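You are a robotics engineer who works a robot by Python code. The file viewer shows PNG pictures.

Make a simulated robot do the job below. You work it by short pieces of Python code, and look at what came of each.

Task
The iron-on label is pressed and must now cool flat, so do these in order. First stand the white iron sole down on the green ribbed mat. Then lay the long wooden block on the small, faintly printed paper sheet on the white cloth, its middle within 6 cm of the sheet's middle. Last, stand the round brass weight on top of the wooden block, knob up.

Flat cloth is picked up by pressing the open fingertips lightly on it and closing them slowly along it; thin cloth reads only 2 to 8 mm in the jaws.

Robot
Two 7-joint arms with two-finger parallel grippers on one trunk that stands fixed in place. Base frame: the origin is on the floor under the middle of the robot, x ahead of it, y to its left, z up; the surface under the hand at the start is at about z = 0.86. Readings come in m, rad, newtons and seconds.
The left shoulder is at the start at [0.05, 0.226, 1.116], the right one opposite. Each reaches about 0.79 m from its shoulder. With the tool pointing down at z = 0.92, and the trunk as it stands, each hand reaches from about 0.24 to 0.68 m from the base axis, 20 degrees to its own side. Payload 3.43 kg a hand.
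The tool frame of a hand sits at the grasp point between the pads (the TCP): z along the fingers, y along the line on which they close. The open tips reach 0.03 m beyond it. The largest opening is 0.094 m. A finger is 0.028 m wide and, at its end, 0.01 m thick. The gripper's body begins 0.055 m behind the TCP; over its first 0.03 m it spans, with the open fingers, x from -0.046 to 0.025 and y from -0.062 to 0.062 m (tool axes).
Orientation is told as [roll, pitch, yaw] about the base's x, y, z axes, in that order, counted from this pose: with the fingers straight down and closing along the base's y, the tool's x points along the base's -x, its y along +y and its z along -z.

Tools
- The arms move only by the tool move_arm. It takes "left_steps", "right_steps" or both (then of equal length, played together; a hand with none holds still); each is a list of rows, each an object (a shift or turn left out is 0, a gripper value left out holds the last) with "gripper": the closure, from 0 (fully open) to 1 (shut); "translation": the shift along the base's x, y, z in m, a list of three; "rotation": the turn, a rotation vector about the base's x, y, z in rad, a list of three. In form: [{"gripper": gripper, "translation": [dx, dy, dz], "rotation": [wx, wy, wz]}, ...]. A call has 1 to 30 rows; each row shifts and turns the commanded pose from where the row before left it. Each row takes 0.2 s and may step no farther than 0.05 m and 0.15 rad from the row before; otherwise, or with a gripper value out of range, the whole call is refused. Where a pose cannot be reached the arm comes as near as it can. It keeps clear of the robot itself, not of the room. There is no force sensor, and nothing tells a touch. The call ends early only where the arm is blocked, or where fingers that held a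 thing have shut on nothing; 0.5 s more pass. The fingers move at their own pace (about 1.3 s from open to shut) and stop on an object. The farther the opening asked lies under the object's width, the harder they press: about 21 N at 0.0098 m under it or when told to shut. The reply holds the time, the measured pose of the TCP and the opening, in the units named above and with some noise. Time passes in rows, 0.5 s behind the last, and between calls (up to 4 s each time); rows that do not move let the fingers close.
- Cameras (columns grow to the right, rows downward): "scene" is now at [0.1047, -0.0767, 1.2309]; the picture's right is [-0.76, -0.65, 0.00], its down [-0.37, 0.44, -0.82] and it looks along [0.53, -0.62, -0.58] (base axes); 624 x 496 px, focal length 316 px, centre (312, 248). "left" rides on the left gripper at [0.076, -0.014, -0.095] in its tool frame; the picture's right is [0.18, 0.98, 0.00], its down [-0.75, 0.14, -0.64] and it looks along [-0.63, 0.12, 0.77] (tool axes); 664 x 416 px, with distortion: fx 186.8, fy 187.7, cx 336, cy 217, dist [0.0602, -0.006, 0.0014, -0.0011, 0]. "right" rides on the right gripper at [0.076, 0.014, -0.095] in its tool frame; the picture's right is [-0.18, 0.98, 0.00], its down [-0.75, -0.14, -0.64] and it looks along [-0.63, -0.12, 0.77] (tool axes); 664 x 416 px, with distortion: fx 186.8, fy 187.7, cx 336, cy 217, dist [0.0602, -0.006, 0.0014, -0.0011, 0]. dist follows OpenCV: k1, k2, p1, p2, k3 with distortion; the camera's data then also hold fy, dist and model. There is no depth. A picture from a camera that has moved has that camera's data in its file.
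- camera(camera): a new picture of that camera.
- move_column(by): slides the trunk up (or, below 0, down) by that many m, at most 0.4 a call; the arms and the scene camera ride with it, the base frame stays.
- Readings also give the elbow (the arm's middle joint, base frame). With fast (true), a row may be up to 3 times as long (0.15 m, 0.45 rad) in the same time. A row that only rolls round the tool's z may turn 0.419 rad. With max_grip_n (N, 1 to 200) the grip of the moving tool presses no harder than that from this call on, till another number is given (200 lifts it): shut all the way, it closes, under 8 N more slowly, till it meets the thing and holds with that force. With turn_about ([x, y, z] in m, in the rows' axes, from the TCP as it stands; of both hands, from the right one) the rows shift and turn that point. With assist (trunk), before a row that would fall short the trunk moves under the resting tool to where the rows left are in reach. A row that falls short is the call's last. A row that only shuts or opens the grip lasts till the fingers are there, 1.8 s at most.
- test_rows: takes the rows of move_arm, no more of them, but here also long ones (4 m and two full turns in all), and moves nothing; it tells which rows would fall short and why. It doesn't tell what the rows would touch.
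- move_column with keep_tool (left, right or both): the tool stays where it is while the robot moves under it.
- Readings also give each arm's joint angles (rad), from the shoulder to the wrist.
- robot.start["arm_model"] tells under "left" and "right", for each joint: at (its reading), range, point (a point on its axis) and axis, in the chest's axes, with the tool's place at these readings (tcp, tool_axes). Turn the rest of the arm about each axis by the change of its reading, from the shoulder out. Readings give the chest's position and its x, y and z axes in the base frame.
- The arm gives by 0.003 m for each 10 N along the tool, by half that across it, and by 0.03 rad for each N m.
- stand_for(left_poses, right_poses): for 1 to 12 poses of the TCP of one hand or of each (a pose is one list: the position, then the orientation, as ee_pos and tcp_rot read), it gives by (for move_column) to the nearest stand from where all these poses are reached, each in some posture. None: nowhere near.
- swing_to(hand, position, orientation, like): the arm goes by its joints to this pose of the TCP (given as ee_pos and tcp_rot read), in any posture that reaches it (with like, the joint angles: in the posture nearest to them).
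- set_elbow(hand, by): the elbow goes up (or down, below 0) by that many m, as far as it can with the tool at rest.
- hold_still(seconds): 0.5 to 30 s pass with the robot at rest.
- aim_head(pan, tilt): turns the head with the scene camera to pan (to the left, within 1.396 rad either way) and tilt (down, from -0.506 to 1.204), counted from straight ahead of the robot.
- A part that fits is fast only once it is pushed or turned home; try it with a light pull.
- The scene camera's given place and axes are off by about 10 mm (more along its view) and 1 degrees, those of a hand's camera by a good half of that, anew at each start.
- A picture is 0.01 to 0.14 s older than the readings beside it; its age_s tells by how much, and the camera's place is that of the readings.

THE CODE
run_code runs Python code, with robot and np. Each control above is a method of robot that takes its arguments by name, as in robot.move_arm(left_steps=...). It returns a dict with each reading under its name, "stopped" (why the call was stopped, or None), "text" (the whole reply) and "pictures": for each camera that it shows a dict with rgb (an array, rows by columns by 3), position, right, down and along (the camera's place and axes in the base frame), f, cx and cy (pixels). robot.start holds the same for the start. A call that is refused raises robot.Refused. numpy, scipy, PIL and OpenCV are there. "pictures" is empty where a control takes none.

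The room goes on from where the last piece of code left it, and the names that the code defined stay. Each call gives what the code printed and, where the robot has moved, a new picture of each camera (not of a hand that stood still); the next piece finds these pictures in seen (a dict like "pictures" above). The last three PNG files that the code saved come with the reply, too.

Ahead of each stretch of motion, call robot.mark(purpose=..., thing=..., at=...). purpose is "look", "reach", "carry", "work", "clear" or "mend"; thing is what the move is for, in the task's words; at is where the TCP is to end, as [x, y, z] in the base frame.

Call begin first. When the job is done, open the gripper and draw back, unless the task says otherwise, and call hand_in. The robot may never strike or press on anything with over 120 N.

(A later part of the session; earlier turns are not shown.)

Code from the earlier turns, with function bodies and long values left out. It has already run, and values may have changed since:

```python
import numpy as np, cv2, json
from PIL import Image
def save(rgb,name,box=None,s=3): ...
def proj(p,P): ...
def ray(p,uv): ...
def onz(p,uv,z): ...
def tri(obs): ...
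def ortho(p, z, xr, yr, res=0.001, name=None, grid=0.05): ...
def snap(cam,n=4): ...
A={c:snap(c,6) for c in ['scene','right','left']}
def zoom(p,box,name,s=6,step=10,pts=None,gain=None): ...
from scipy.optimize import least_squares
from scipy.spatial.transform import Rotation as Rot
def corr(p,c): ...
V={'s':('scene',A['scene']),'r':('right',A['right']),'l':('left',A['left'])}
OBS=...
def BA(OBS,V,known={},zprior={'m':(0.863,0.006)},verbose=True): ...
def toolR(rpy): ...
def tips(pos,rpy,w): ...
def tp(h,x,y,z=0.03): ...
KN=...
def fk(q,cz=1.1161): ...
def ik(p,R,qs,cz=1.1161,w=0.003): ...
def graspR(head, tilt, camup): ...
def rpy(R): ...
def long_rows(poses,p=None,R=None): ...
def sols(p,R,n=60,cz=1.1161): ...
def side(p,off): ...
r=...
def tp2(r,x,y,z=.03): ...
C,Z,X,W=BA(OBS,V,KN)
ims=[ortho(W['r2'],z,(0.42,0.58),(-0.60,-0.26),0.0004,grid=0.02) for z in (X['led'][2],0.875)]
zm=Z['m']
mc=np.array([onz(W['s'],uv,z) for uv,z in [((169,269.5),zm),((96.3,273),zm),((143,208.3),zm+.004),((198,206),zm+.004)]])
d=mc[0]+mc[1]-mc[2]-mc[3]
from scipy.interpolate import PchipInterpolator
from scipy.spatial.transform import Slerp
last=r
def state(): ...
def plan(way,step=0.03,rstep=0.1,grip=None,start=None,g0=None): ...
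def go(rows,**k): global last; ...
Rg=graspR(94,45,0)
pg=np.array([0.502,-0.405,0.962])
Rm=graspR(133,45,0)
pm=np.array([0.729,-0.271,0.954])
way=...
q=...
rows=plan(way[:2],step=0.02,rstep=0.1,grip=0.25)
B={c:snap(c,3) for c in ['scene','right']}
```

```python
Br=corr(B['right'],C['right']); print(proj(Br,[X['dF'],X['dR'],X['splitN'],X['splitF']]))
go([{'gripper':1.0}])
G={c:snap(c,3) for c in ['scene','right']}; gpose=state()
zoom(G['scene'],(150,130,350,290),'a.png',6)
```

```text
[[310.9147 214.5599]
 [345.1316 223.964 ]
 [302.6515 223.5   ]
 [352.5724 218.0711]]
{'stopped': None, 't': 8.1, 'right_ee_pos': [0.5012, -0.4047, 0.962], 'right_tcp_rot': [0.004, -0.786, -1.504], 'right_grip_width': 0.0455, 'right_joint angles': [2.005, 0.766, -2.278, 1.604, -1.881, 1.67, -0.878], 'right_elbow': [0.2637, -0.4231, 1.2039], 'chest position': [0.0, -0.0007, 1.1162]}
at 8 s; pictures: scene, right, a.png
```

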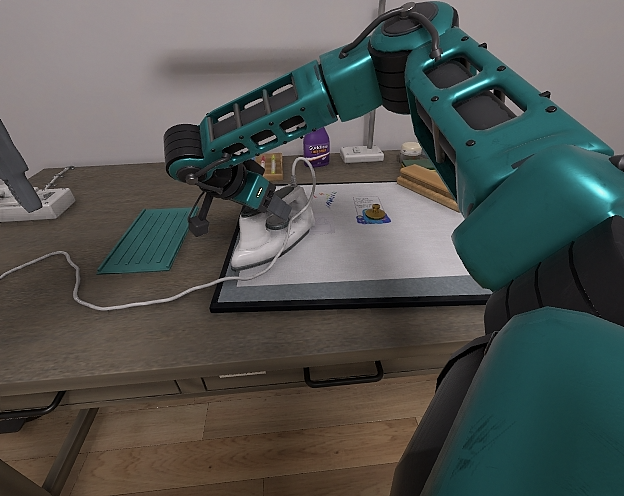

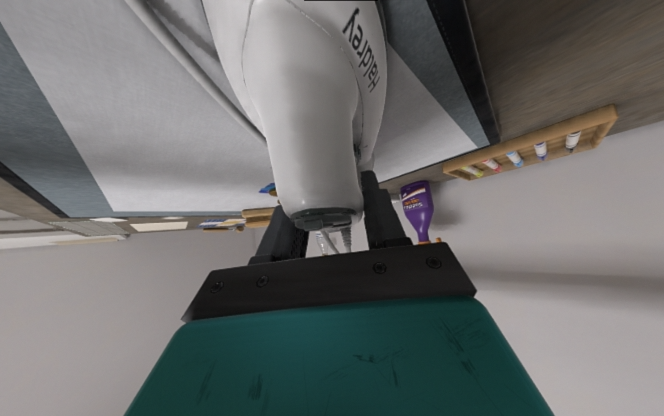

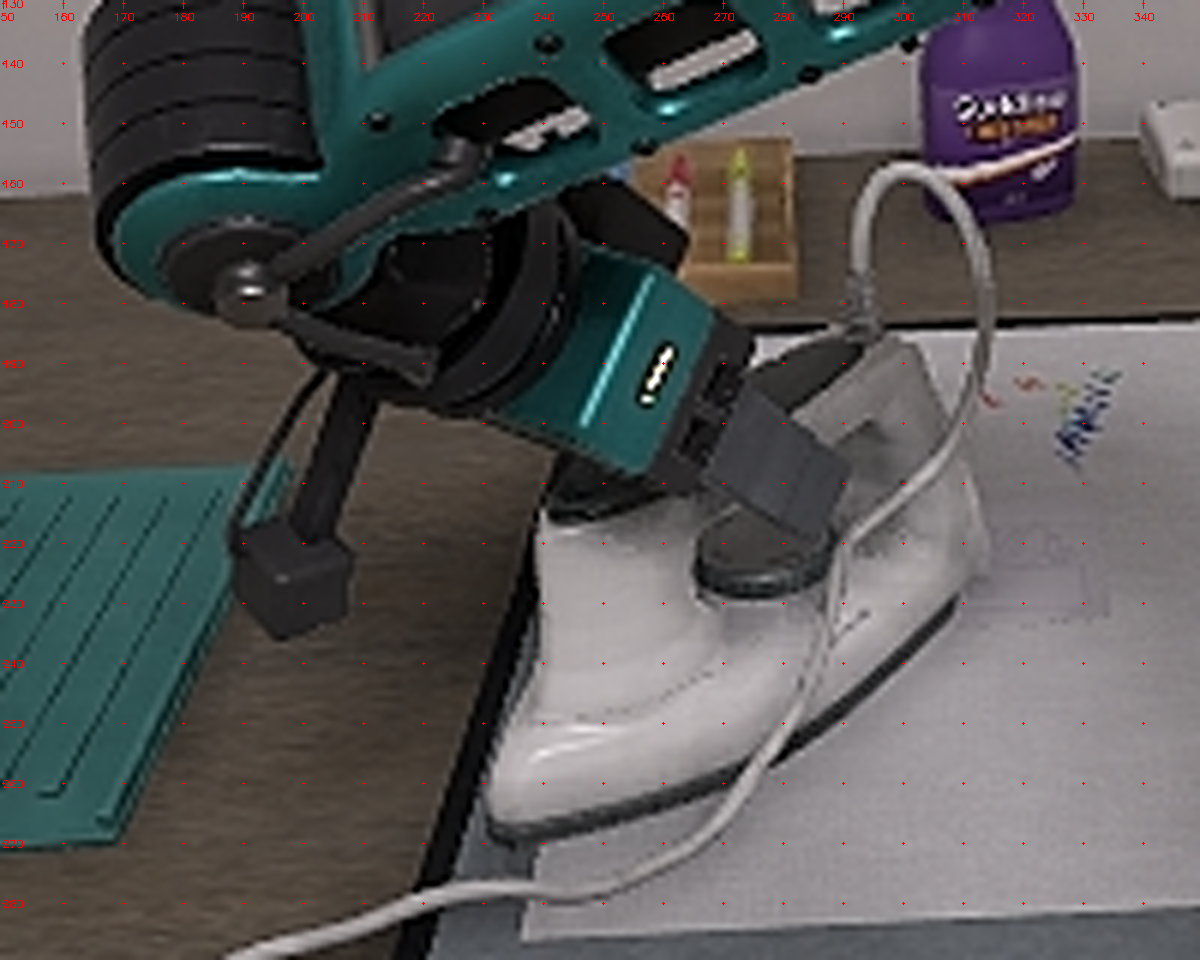

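```python
robot.mark(purpose='carry',thing='white iron',at=[float(v) for v in pm])
p,R=state()
go(plan([(p+[0.002,0,0.032],R)],step=0.012))
B={c:snap(c,3) for c in ['scene','right']}
zoom(B['scene'],(150,110,350,290),'a.png',6)
Image.fromarray(np.dstack([G['right']['rgb'][...,1],B['right']['rgb'][...,1],B['right']['rgb'][...,1]])).resize((1328,832)).save('b.png')
```

```text
{'stopped': None, 't': 9.6, 'right_ee_pos': [0.5038, -0.4037, 0.992], 'right_tcp_rot': [0.004, -0.786, -1.506], 'right_grip_width': 0.0455, 'right_joint angles': [2.061, 0.77, -2.257, 1.597, -1.859, 1.716, -0.93], 'right_elbow': [0.2574, -0.4261, 1.2155], 'chest position': [0.0005, -0.0011, 1.1161]}
at 10 s; pictures: scene, right, a.png, b.png
```

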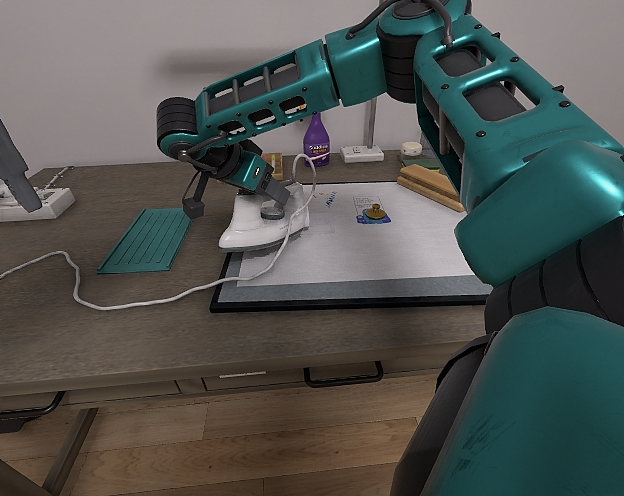

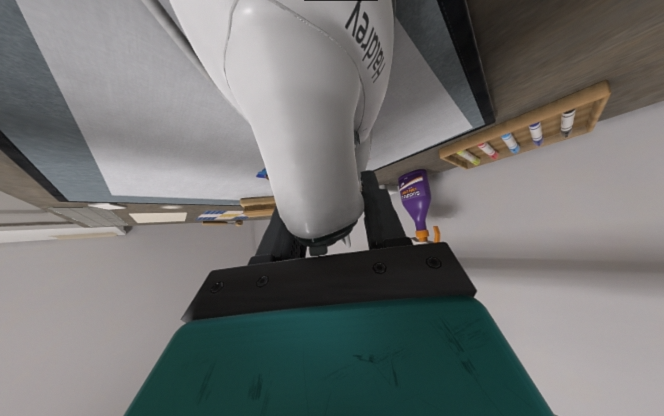

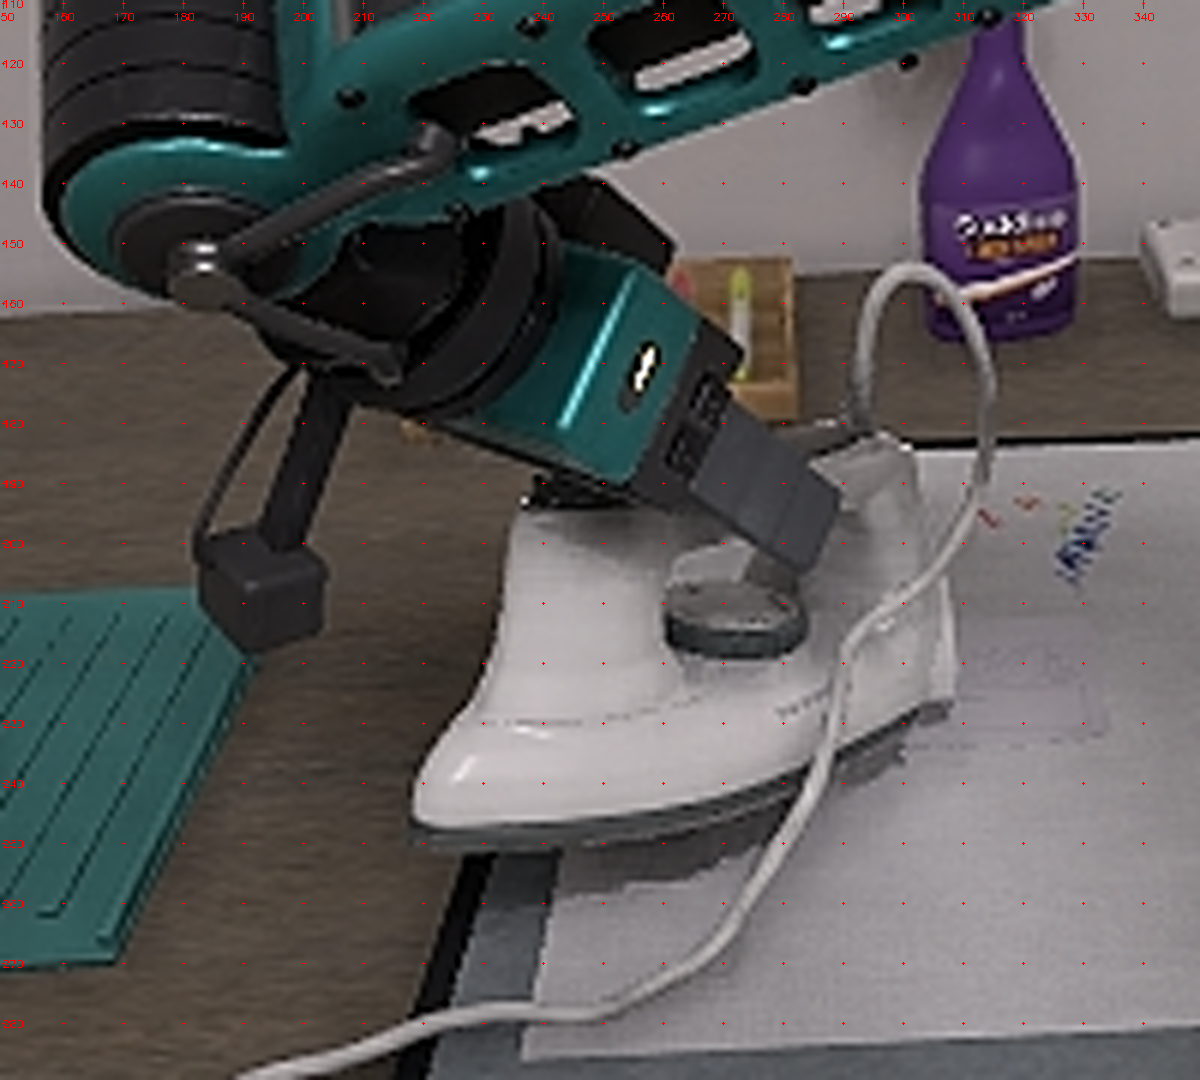

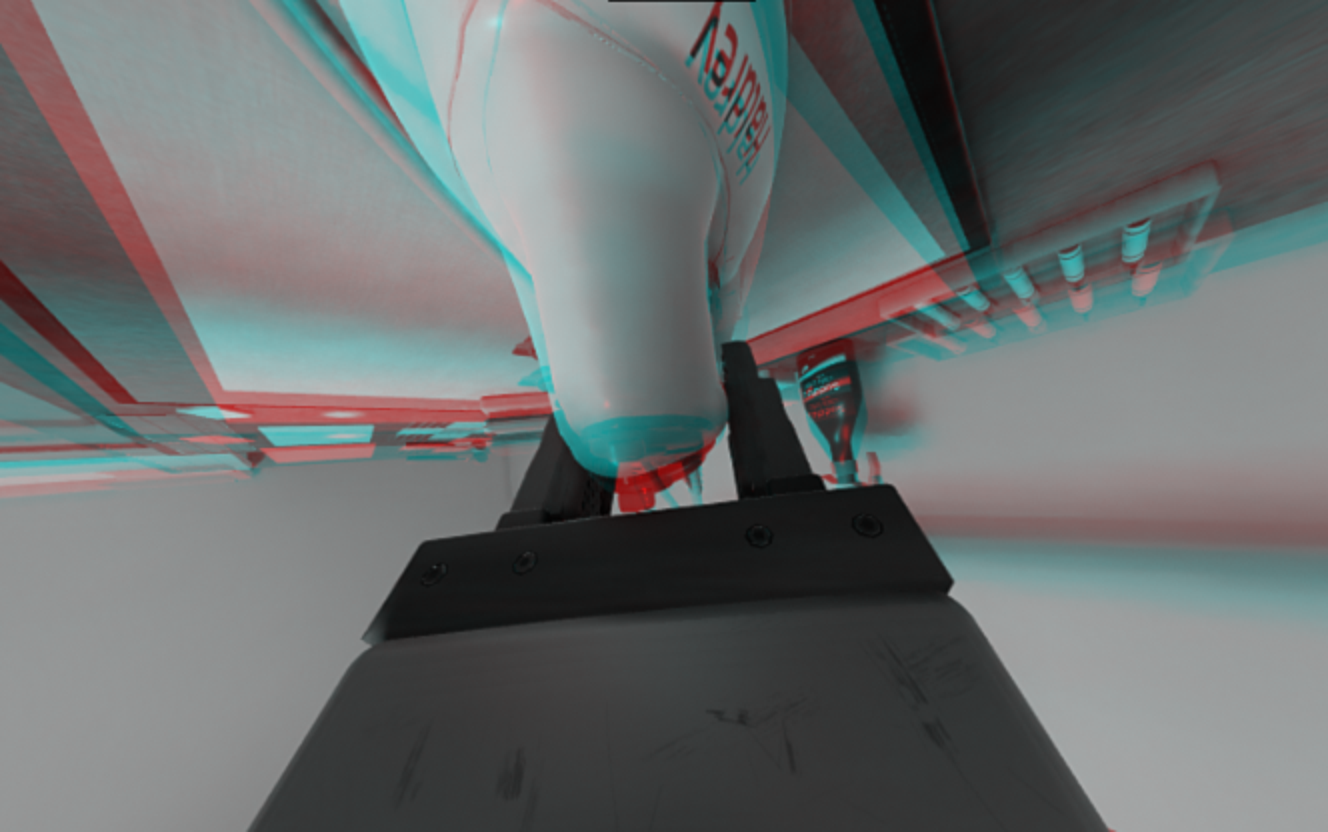

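```python
zoom(G['right'],(250,160,420,280),'a.png',7,gain=(0,150))
zoom(B['right'],(250,160,420,280),'b.png',7,gain=(0,150))
Bs=corr(B['scene'],C['scene']);Br=corr(B['right'],C['right']);Gs=corr(G['scene'],C['scene']);Gr=corr(G['right'],C['right'])
hd=np.radians(94); hv=np.array([np.cos(hd),np.sin(hd),0]); nv=np.array([-hv[1],hv[0],0]); o=np.array([0.5017,-0.410,0])
def onplane(p,uv,off=0):
    d=ray(p,uv); t=(off-(p['position']-o)@nv)/(d@nv); return p['position']+t*d
F=[(onplane(Gs,(230.7,266.5)),Bs,(218,248)),(onplane(Gs,(293,186.3)),Bs,(292.5,181.3)),(onplane(Gs,(277,218.8)),Bs,(272,210.5)),(onplane(Gs,(241,216)),Bs,(236.5,193.5)),(X['dF'],Br,(309,240))]
dp=state()[0]-gpose[0]
def mv(P,x):
    c=gpose[0]+x[0]*hv+np.array([0,0,x[1]]); return Rot.from_rotvec(-nv*x[2]).apply(P-c)+c+dp
res=least_squares(lambda x:np.concatenate([proj(c,mv(P,x))[0]-uv for P,c,uv in F]),[0,0,0.2]);print(res.x,np.degrees(res.x[2]),res.fun)
for s in (-0.09,-0.1,-0.11): 
    P=gpose[0]+s*hv+0.035*nv;P[2]=0.872;print(s,mv(P,res.x),proj(Gs,P),proj(Bs,mv(P,res.x)))
print([f[0] for f in F])
```

```text
[0.0172 0.0161 0.1799] 10.305141085762008 [-0.7181  0.8408 -2.3998 -0.7687 -1.347  -0.1481 -1.2395  1.8889  3.415
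 -0.1841]
-0.09 [ 0.4737 -0.4753  0.8845] [[311.6577 227.4125]] [[304.5811 226.4917]]
-0.1 [ 0.4744 -0.4851  0.8827] [[314.3172 225.3529]] [[307.3687 225.1262]]
-0.11 [ 0.4751 -0.4949  0.881 ] [[316.927  223.3318]] [[310.0948 223.7909]]
[array([ 0.4937, -0.2958,  0.8829]), array([ 0.5067, -0.4819,  0.9643]), array([ 0.5028, -0.4264,  0.916 ]), array([ 0.4967, -0.3382,  0.966 ]), array([ 0.4975, -0.3384,  0.9666])]
at 10 s; pictures: a.png, b.png
```

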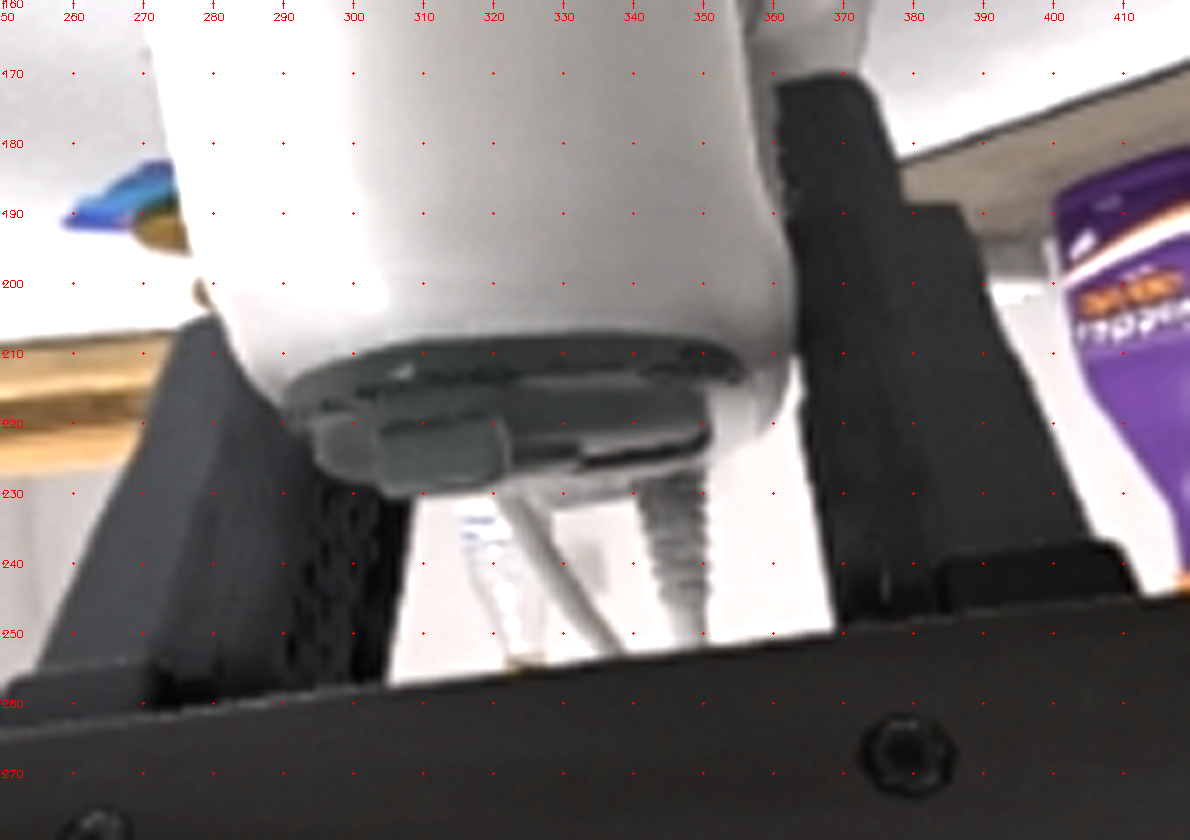

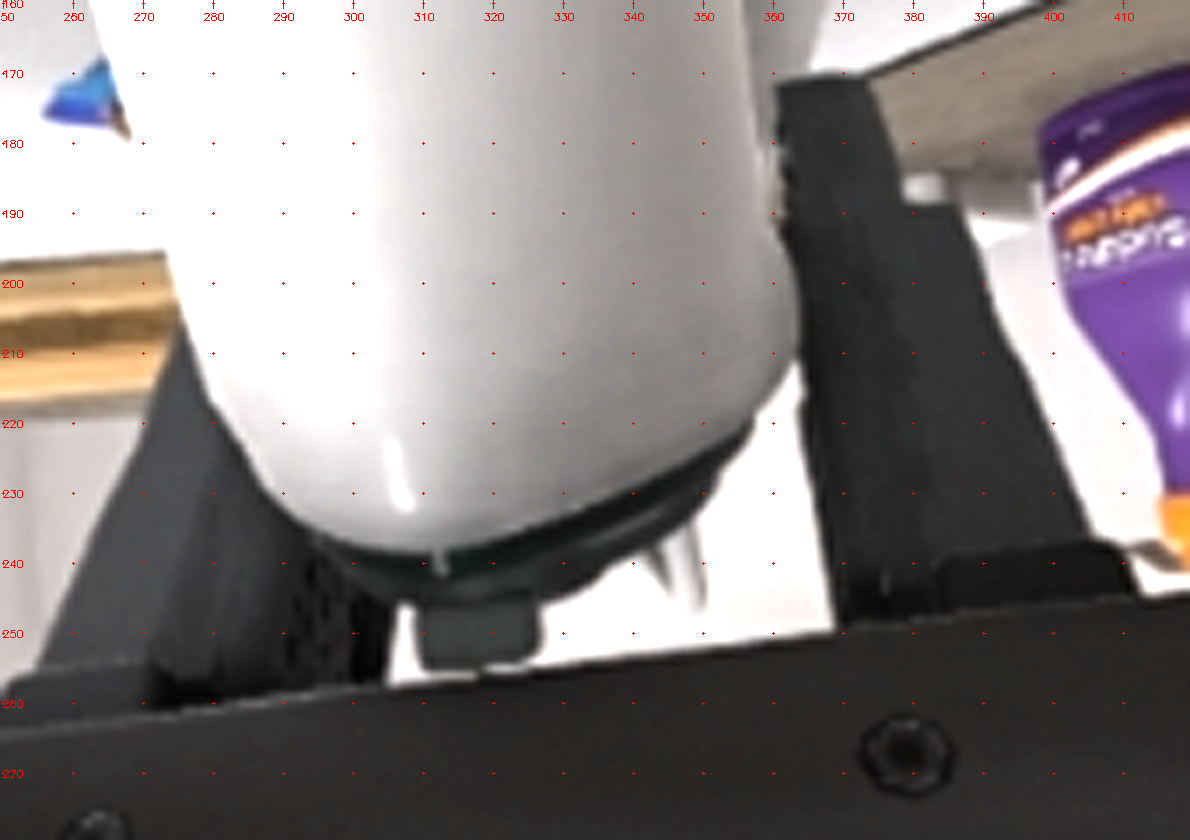

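```python
p,R=state()
Rm=graspR(133,55.5,0); pm=np.array([0.733,-0.275,0.956])
way=[(p+[0.012,0.004,0.008],graspR(95,54,0)),(np.array([0.62,-0.345,1.0]),graspR(114,55.5,0)),(pm+[-0.015,-0.008,0.036],graspR(131,55.5,0)),(pm+[0,0,0.026],Rm)]
rows=plan(way,step=0.02,rstep=0.06);print(len(rows))
t=robot.test_rows(right_steps=rows+[{'translation':[0,0,-0.028]}])['text'];print(t)
if t.startswith('every'):
    robot.mark(purpose='carry',thing='white iron',at=[float(v) for v in pm])
    go(rows)
    B={c:snap(c,4) for c in ['scene','right','left']}
    zoom(B['scene'],(40,130,260,320),'a.png',6)
    zoom(B['left'],(100,100,340,300),'b.png',5)
```

```text
18
every row is in reach
{'stopped': None, 't': 14.3, 'right_ee_pos': [0.7311, -0.2763, 0.9832], 'right_tcp_rot': [-0.005, -0.964, -0.808], 'right_grip_width': 0.0455, 'right_joint angles': [1.702, 0.171, -2.124, 0.668, -2.065, 1.162, -1.593], 'right_elbow': [0.35, -0.2617, 1.1409], 'chest position': [-0.0005, -0.0001, 1.1147]}
at 14 s; pictures: scene, right, a.png, b.png
```

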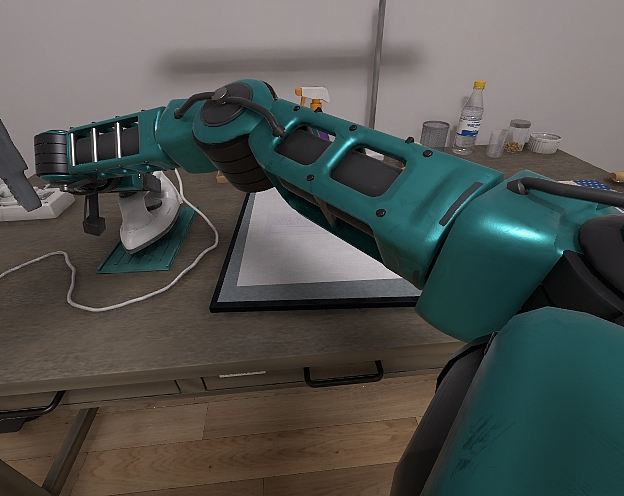

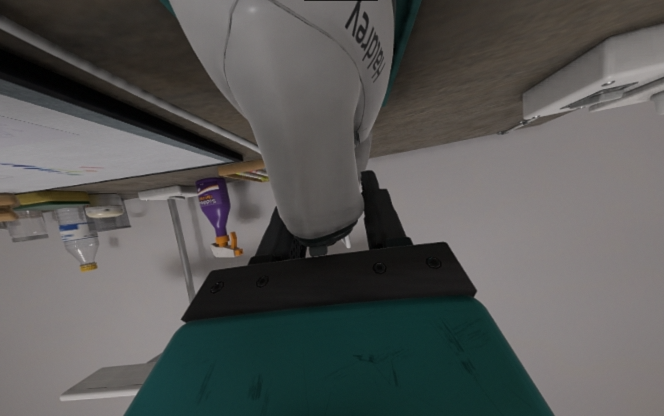

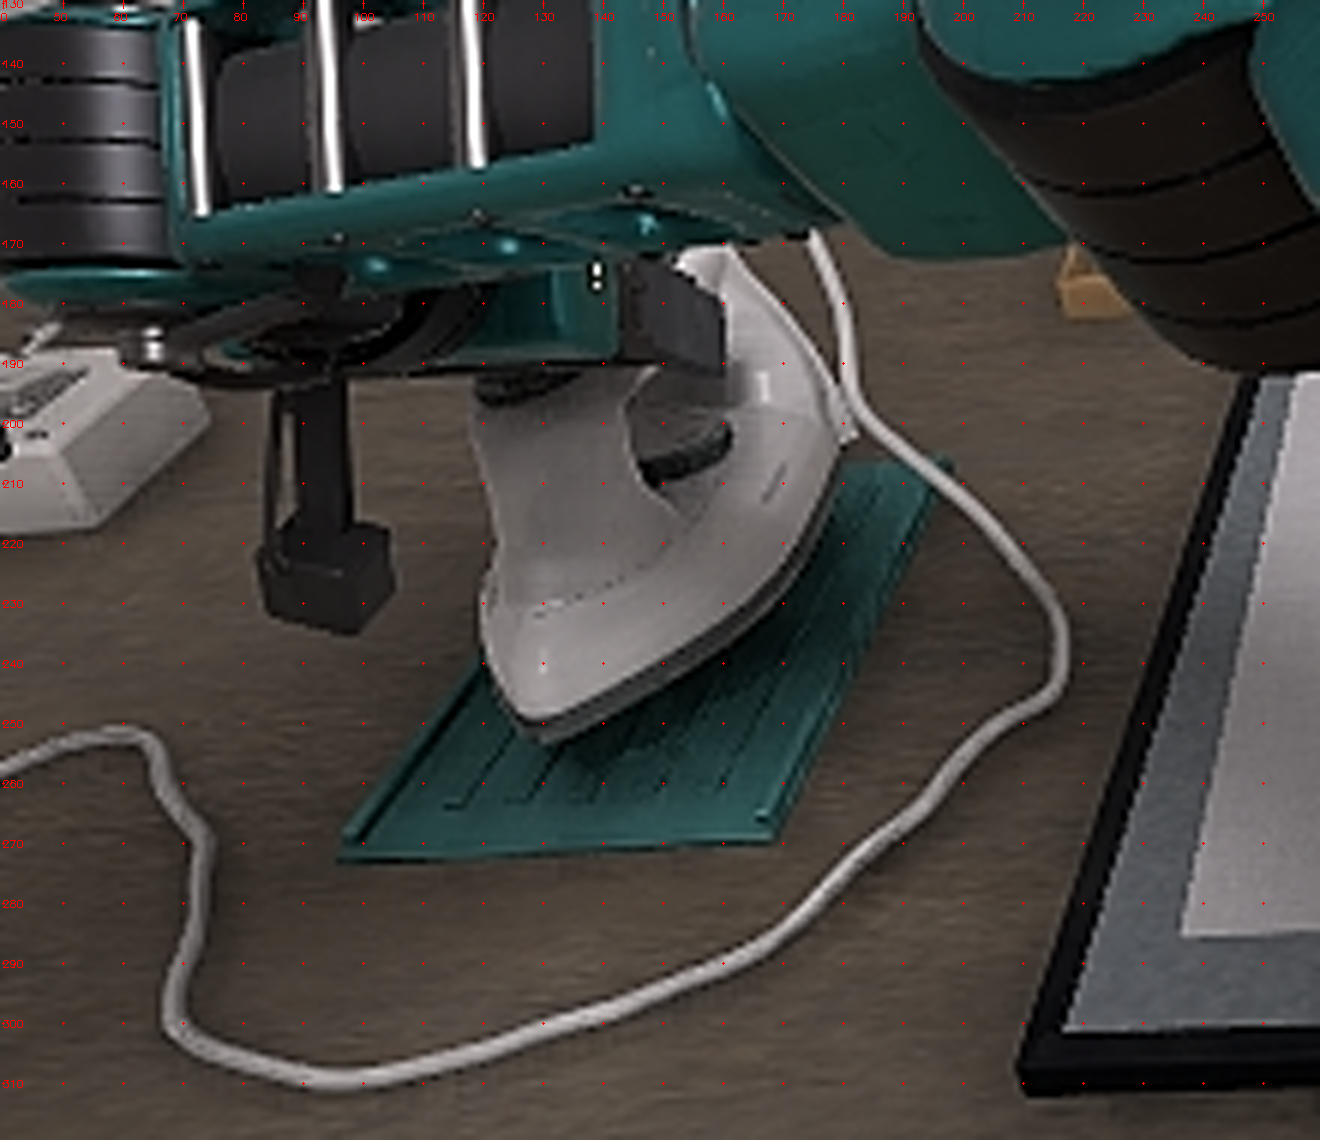

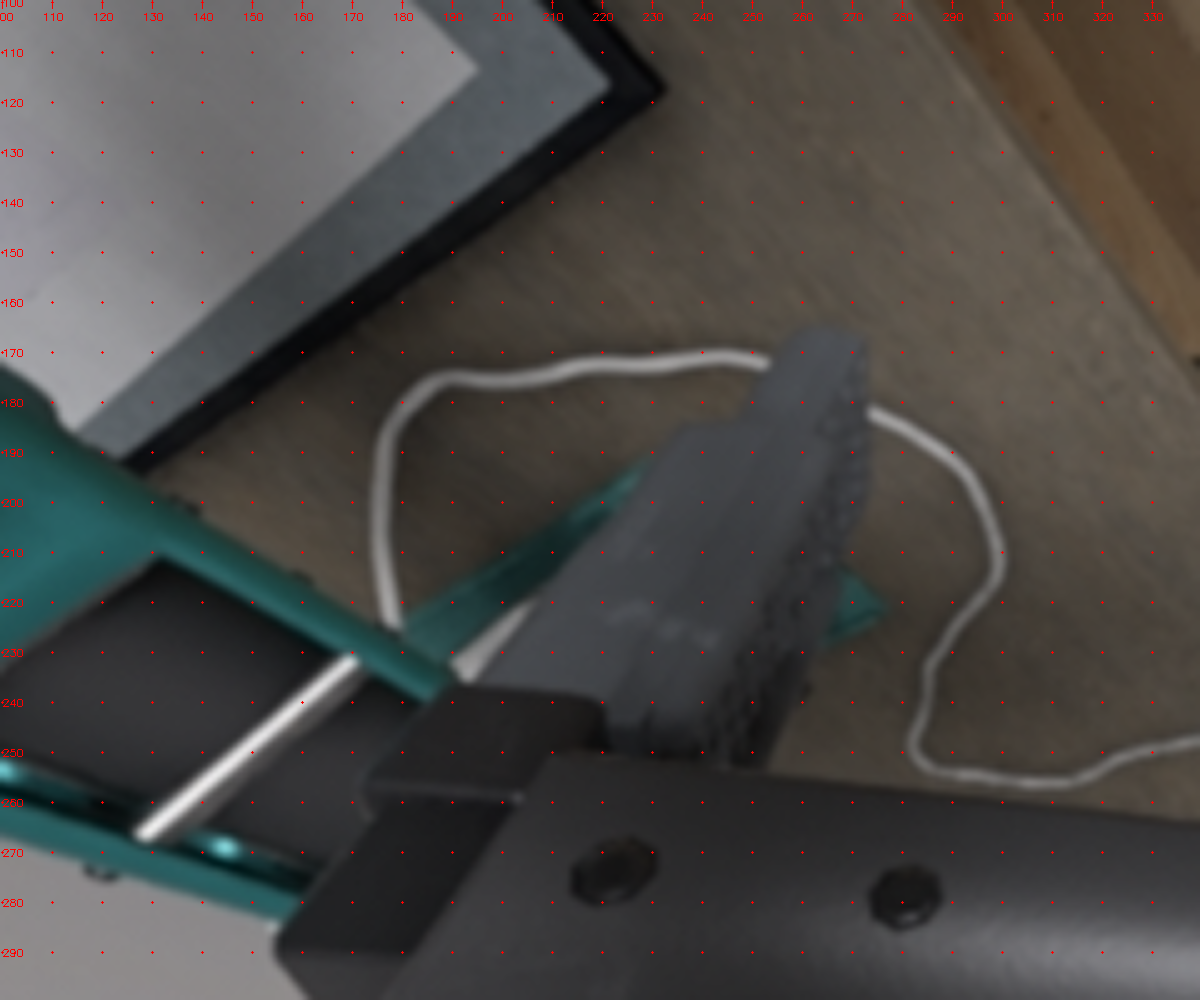

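```python
Bs=corr(B['scene'],C['scene']);p,R=state()
hm=np.array([np.cos(np.radians(133)),np.sin(np.radians(133)),0]);nm=np.array([-hm[1],hm[0],0])
for z in (0.88,0.885,0.89,0.895):
    P=onz(Bs,(130,253.5),z);print(z,P,(P-p)@hm,(P-p)@nm)
H=B
go(plan([(np.array([0.733,-0.2755,0.9545]),R)],step=0.007))
B={c:snap(c,4) for c in ['scene','right']}
zoom(B['scene'],(40,130,260,320),'a.png',6)
Image.fromarray(np.dstack([H['right']['rgb'][...,1],B['right']['rgb'][...,1],B['right']['rgb'][...,1]])).resize((1328,832)).save('b.png')
```

```text
0.88 [ 0.6781 -0.2024  0.88  ] 0.0901542620044922 -0.011642870633383502
0.885 [ 0.6701 -0.2004  0.885 ] 0.09708860974031774 -0.007176704393093533
0.89 [ 0.6621 -0.1984  0.89  ] 0.10402295747614339 -0.00271053815280364
0.895 [ 0.6541 -0.1963  0.895 ] 0.11095730521196895 0.0017556280874863358
{'stopped': None, 't': 16.0, 'right_ee_pos': [0.7335, -0.2735, 0.9582], 'right_tcp_rot': [-0.002, -0.975, -0.817], 'right_grip_width': 0.0456, 'right_joint angles': [1.648, 0.143, -2.138, 0.623, -2.086, 1.136, -1.56], 'right_elbow': [0.3547, -0.2511, 1.1295], 'chest position': [-0.0015, 0.0001, 1.1159]}
at 16 s; pictures: scene, right, a.png, b.png
```

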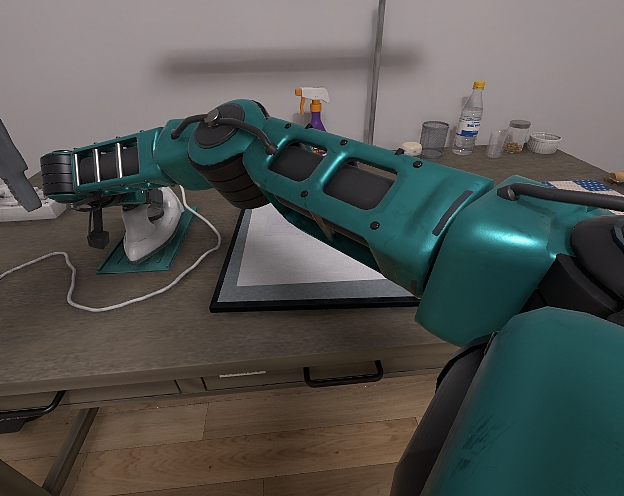

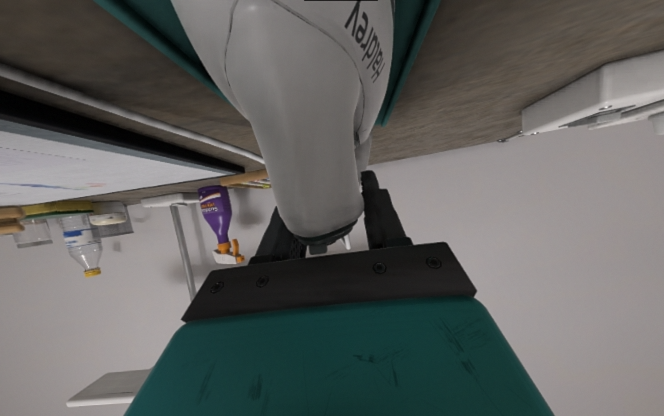

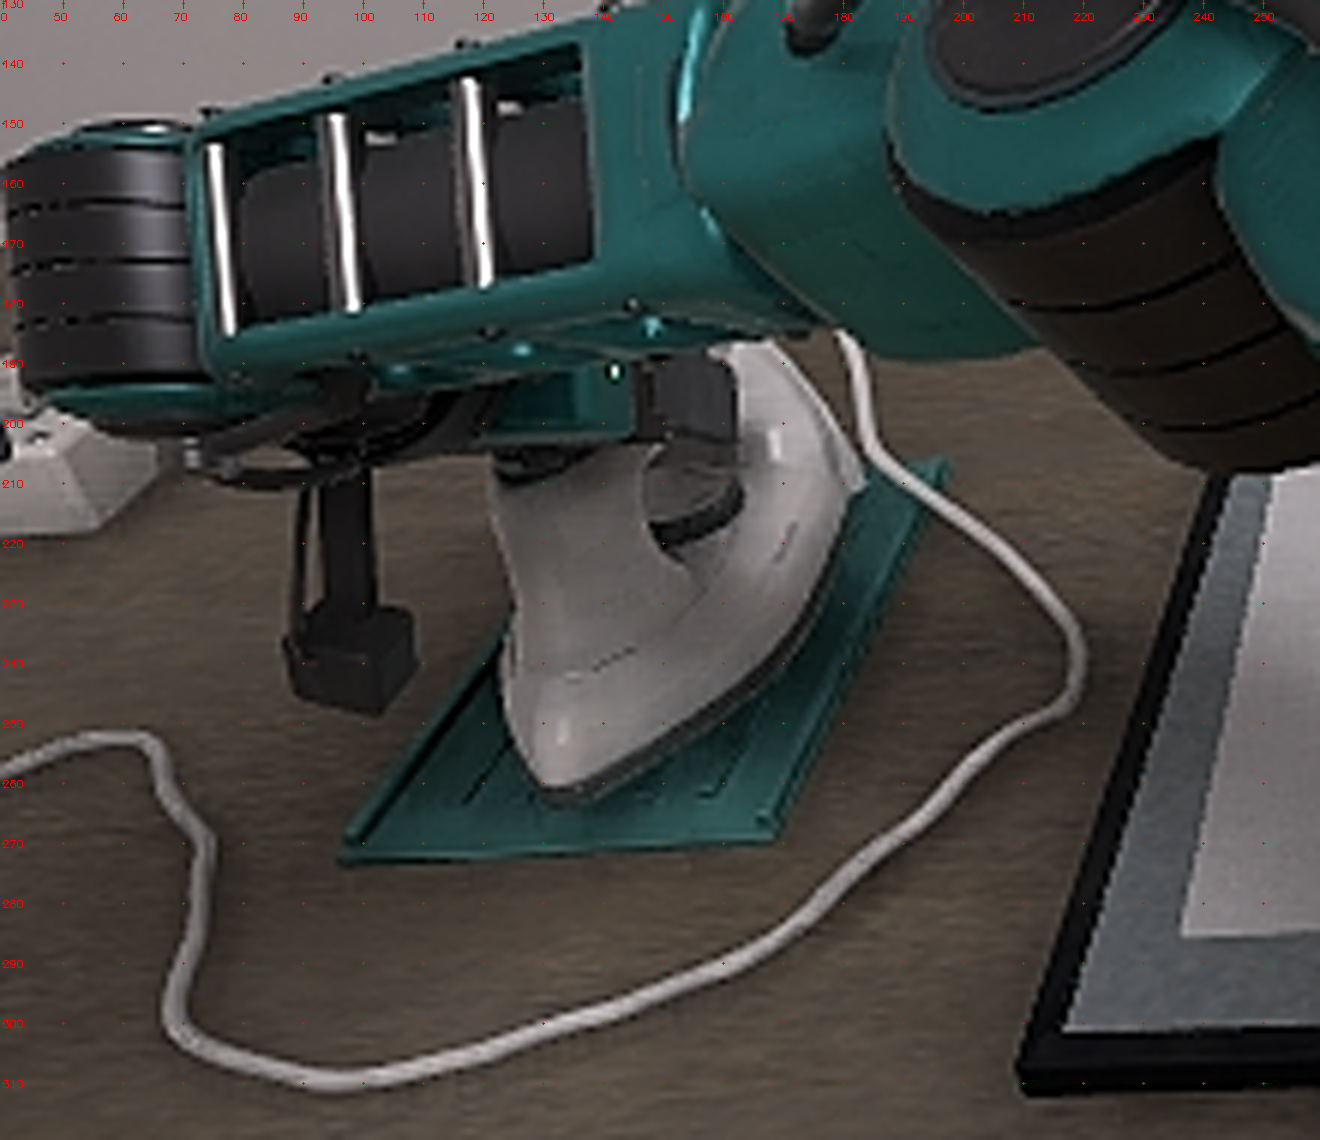

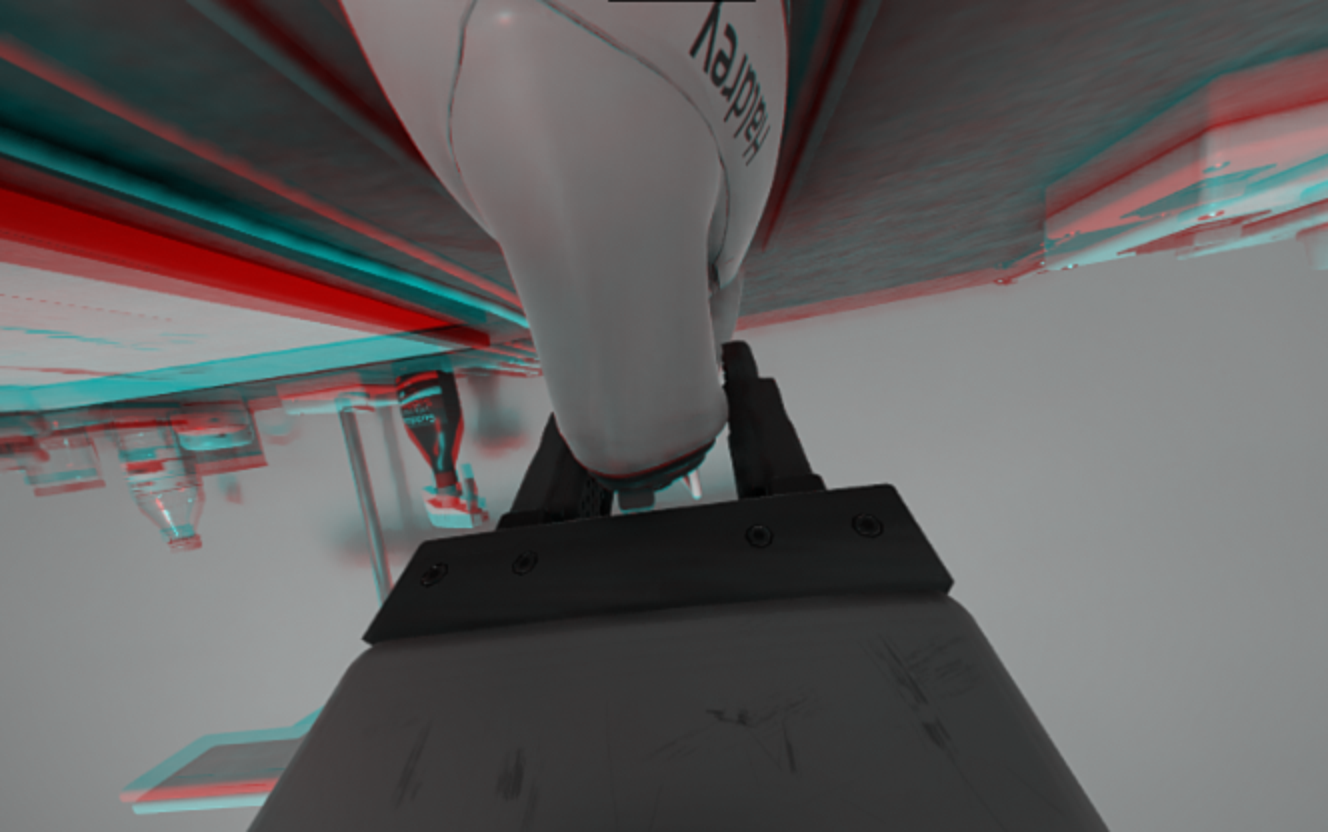

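```python
p,R=state()
bc=np.mean([X[k] for k in ('bl1','bl2','bl3','bl4')],0);print(bc)
Rb=graspR(162.5,30,0); hb=np.array([np.cos(np.radians(162.5)),np.sin(np.radians(162.5)),0])
pb=bc+0.006*hb+[0,0,0.004]
preb=pb+0.04*hb+[0,0,0.085]
way=[(p+0.012*hm+[0,0,0.035],R),(p+0.035*hm+[-0.01,0,0.085],graspR(134,50,0)),(np.array([0.55,-0.45,1.075]),graspR(145,38,0)),(np.array([0.37,-0.70,1.05]),graspR(157,30,0)),(preb,graspR(162.5,25,0))]
more=[(pb,Rb),(pb+[0,0,0.07],Rb),(np.array([0.47,-0.51,0.99]),graspR(150,30,0)),(np.array([0.47,-0.51,0.92]),graspR(150,30,0))]
print(robot.test_rows(right_steps=long_rows(way+more,*state()))['text'])
q=np.array(last['right_joint angles'])
for P,R in way+more:
    q,e=ik(P,R,q);print(q.round(2),round(e,4),fk(q)[2][3])
rows=plan(way,step=0.04,rstep=0.1);print(len(rows),max(np.linalg.norm(r['translation']) for r in rows))
```

```text
[ 0.3309 -0.8004  0.916 ]
right hand would fall short: row 4, 5, 6, 7, 8 (row 4: joint 7 at its end (1 is at the shoulder); short by 0.042 m and 0.035 rad; another posture of the arm reaches the last pose; with assist the robot looks for a place from which the rows are in reach)
[ 1.73  0.17 -2.13  0.72 -2.07  1.21 -1.55] 0.0 [ 0.3502 -0.2608  1.1533]
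[ 1.86  0.24 -2.06  0.89 -1.97  1.32 -1.61] 0.0 [ 0.3395 -0.281   1.1932]
[ 2.16  1.11 -2.01  1.59 -1.9   1.33 -2.05] 0.0001 [ 0.1814 -0.4898  1.1936]
[ 0.97  1.77 -0.81  1.39 -1.6   1.22 -2.98] 0.0215 [ 0.0193 -0.5268  1.1542]
[ 0.91  1.94 -1.08  1.39 -1.57  0.96 -2.98] 0.0806 [-0.0172 -0.5161  1.1809]
[ 0.77  1.81 -1.19  1.29 -1.57  0.62 -2.98] 0.0726 [ 0.019  -0.5261  1.1592]
[ 0.79  1.86 -1.03  1.31 -1.57  0.81 -2.98] 0.0776 [ 0.0068 -0.5222  1.1737]
[ 1.07  1.44 -0.9   1.75 -1.98  1.39 -2.33] 0.0001 [ 0.1048 -0.5254  1.1006]
[ 0.95  1.45 -0.99  1.75 -2.05  1.19 -2.25] 0.0 [ 0.1    -0.5258  1.0937]
22 0.048312415179455205
at 16 s; pictures: scene
```

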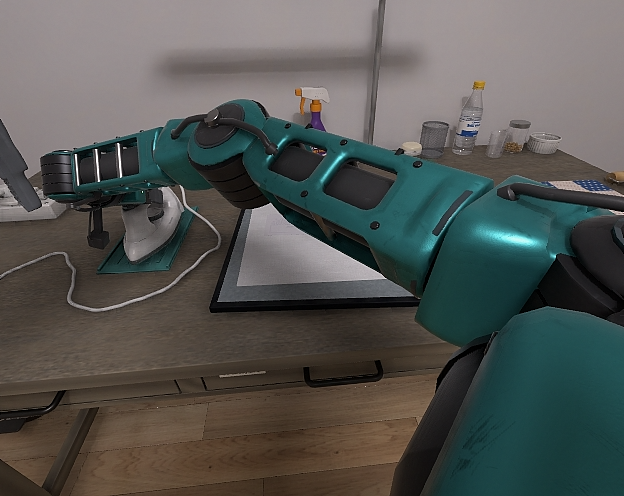

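```python
p,R=state()
def gr(head,tilt,roll): return graspR(head,tilt,0)@Rot.from_rotvec([0,0,np.radians(roll)]).as_matrix()
Rb=gr(162.5,30,180)
way1=[(p+0.010*hm+[0,0,0.035],R),(p+0.03*hm+[-0.012,0,0.09],gr(134,50,0))]
way2=[(np.array([0.63,-0.33,1.08]),gr(138,42,30)),(np.array([0.54,-0.46,1.08]),gr(145,36,80)),(np.array([0.37,-0.70,1.05]),gr(157,30,160)),(preb,Rb)]
more=[(pb,Rb),(pb+[0,0,0.07],Rb),(np.array([0.47,-0.51,0.99]),gr(165,30,180)),(np.array([0.47,-0.51,0.92]),gr(165,30,180))]
print(robot.test_rows(right_steps=long_rows(way1+way2+more,*state()))['text'])
q=np.array(last['right_joint angles'])
for P,R in way1+way2+more:
    q,e=ik(P,R,q);print(q.round(2),round(e,4),fk(q)[2][3])
rows=plan(way1+way2,step=0.038,rstep=0.13);print(len(rows),max(np.linalg.norm(r['translation']) for r in rows),max(np.linalg.norm(r['rotation']) for r in rows))
```

```text
every row is in reach
[ 1.73  0.17 -2.13  0.71 -2.07  1.2  -1.56] 0.0 [ 0.3505 -0.26    1.1523]
[ 1.87  0.24 -2.06  0.88 -1.96  1.32 -1.63] 0.0 [ 0.339  -0.2817  1.1946]
[ 2.02  0.65 -1.98  1.32 -1.92  1.39 -1.21] 0.0001 [ 0.2815 -0.3944  1.2203]
[ 2.11  1.15 -1.91  1.58 -1.89  1.4  -0.71] 0.0001 [ 0.1756 -0.4953  1.1836]
[ 2.22  1.68 -1.78  1.27 -1.75  1.44 -0.38] 0.0 [ 0.0428 -0.5305  1.1054]
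[ 2.25  1.74 -1.78  0.92 -1.68  1.41 -0.55] 0.0 [ 0.0274 -0.529   1.0926]
[ 1.98  1.59 -2.12  0.71 -1.15  1.05 -0.68] 0.0002 [ 0.0647 -0.5304  1.1112]
[ 2.15  1.58 -1.93  0.7  -1.45  1.27 -0.61] 0.0001 [ 0.0669 -0.5303  1.1188]
[ 2.08  1.5  -1.99  1.72 -1.77  1.19  0.51] 0.0001 [ 0.0878 -0.5282  1.1281]
[ 1.96  1.5  -2.09  1.73 -1.84  0.99  0.58] 0.0 [ 0.089  -0.5282  1.1216]
28 0.04127521007832222 0.12653535073383948
at 16 s; pictures: scene
```

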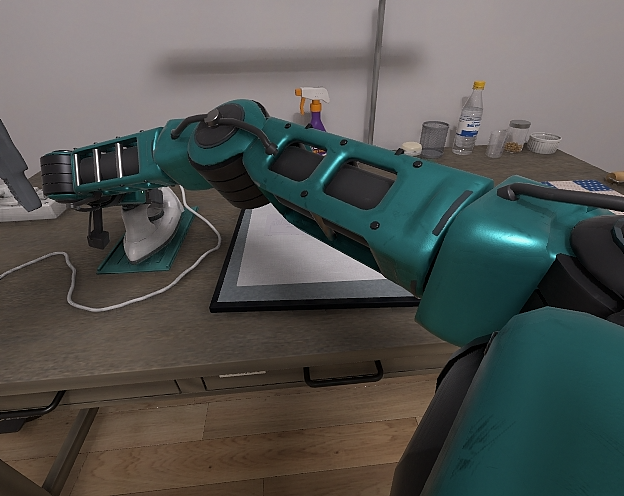

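```python
Br=corr(B['right'],C['right'])
# lamp head end: in the upright plane through the lamp post
d=ray(Br,(68,398)); post=np.array([0.635,-0.985,0]); t=((post-Br['position'])@nm)/(d@nm); LH=Br['position']+t*d; print('lamp head end',LH)
assert LH[2]>1.25 or LH[1]<-0.78
robot.mark(purpose='clear',thing='white iron',at=[float(v) for v in way1[-1][0]])
go([{'gripper':0.4,'translation':[0,0,0.002]},{'gripper':0.0}]+rows[:6]) if False else None
op=[{'gripper':0.0,'translation':[0,0,0.002]},{'gripper':0.0}]
p,R=state()
go(op+plan(way1,step=0.03,rstep=0.1))
B={c:snap(c,2) for c in ['scene','right']}
zoom(B['scene'],(40,130,260,320),'a.png',5)
assert last['stopped'] is None
robot.mark(purpose='reach',thing='long wooden block',at=[float(v) for v in pb])
rows=plan(way2,step=0.04,rstep=0.14);print(len(rows))
go(rows)
```

```text
lamp head end [ 0.4383 -0.7741  1.2308]
Traceback (most recent call last):
  File "code24", line 5, in <module>
    assert LH[2]>1.25 or LH[1]<-0.78
           ^^^^^^^^^^^^^^^^^^^^^^^^^
AssertionError
at 16 s; pictures: none, as the robot has not moved
```

```python
zoom(B['right'],(30,170,260,416),'a.png',4.5)
zoom(A['right'],(0,230,230,416),'b.png',5)
zoom(G['right'],(100,150,664,416),'c.png',2.4,step=20,pts=proj(Gr,LH))
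for k in W: print(k,proj(W[k],LH))
print(proj(Gr,LH))
```

```text
s [[411.3335  19.4904]]
r [[-79.1386 432.1012]]
l [[1.8714e+05 4.4268e+11]]
r2 [[342.9402 415.0976]]
[[333.7822 341.4051]]
at 16 s; pictures: a.png, b.png, c.png
```

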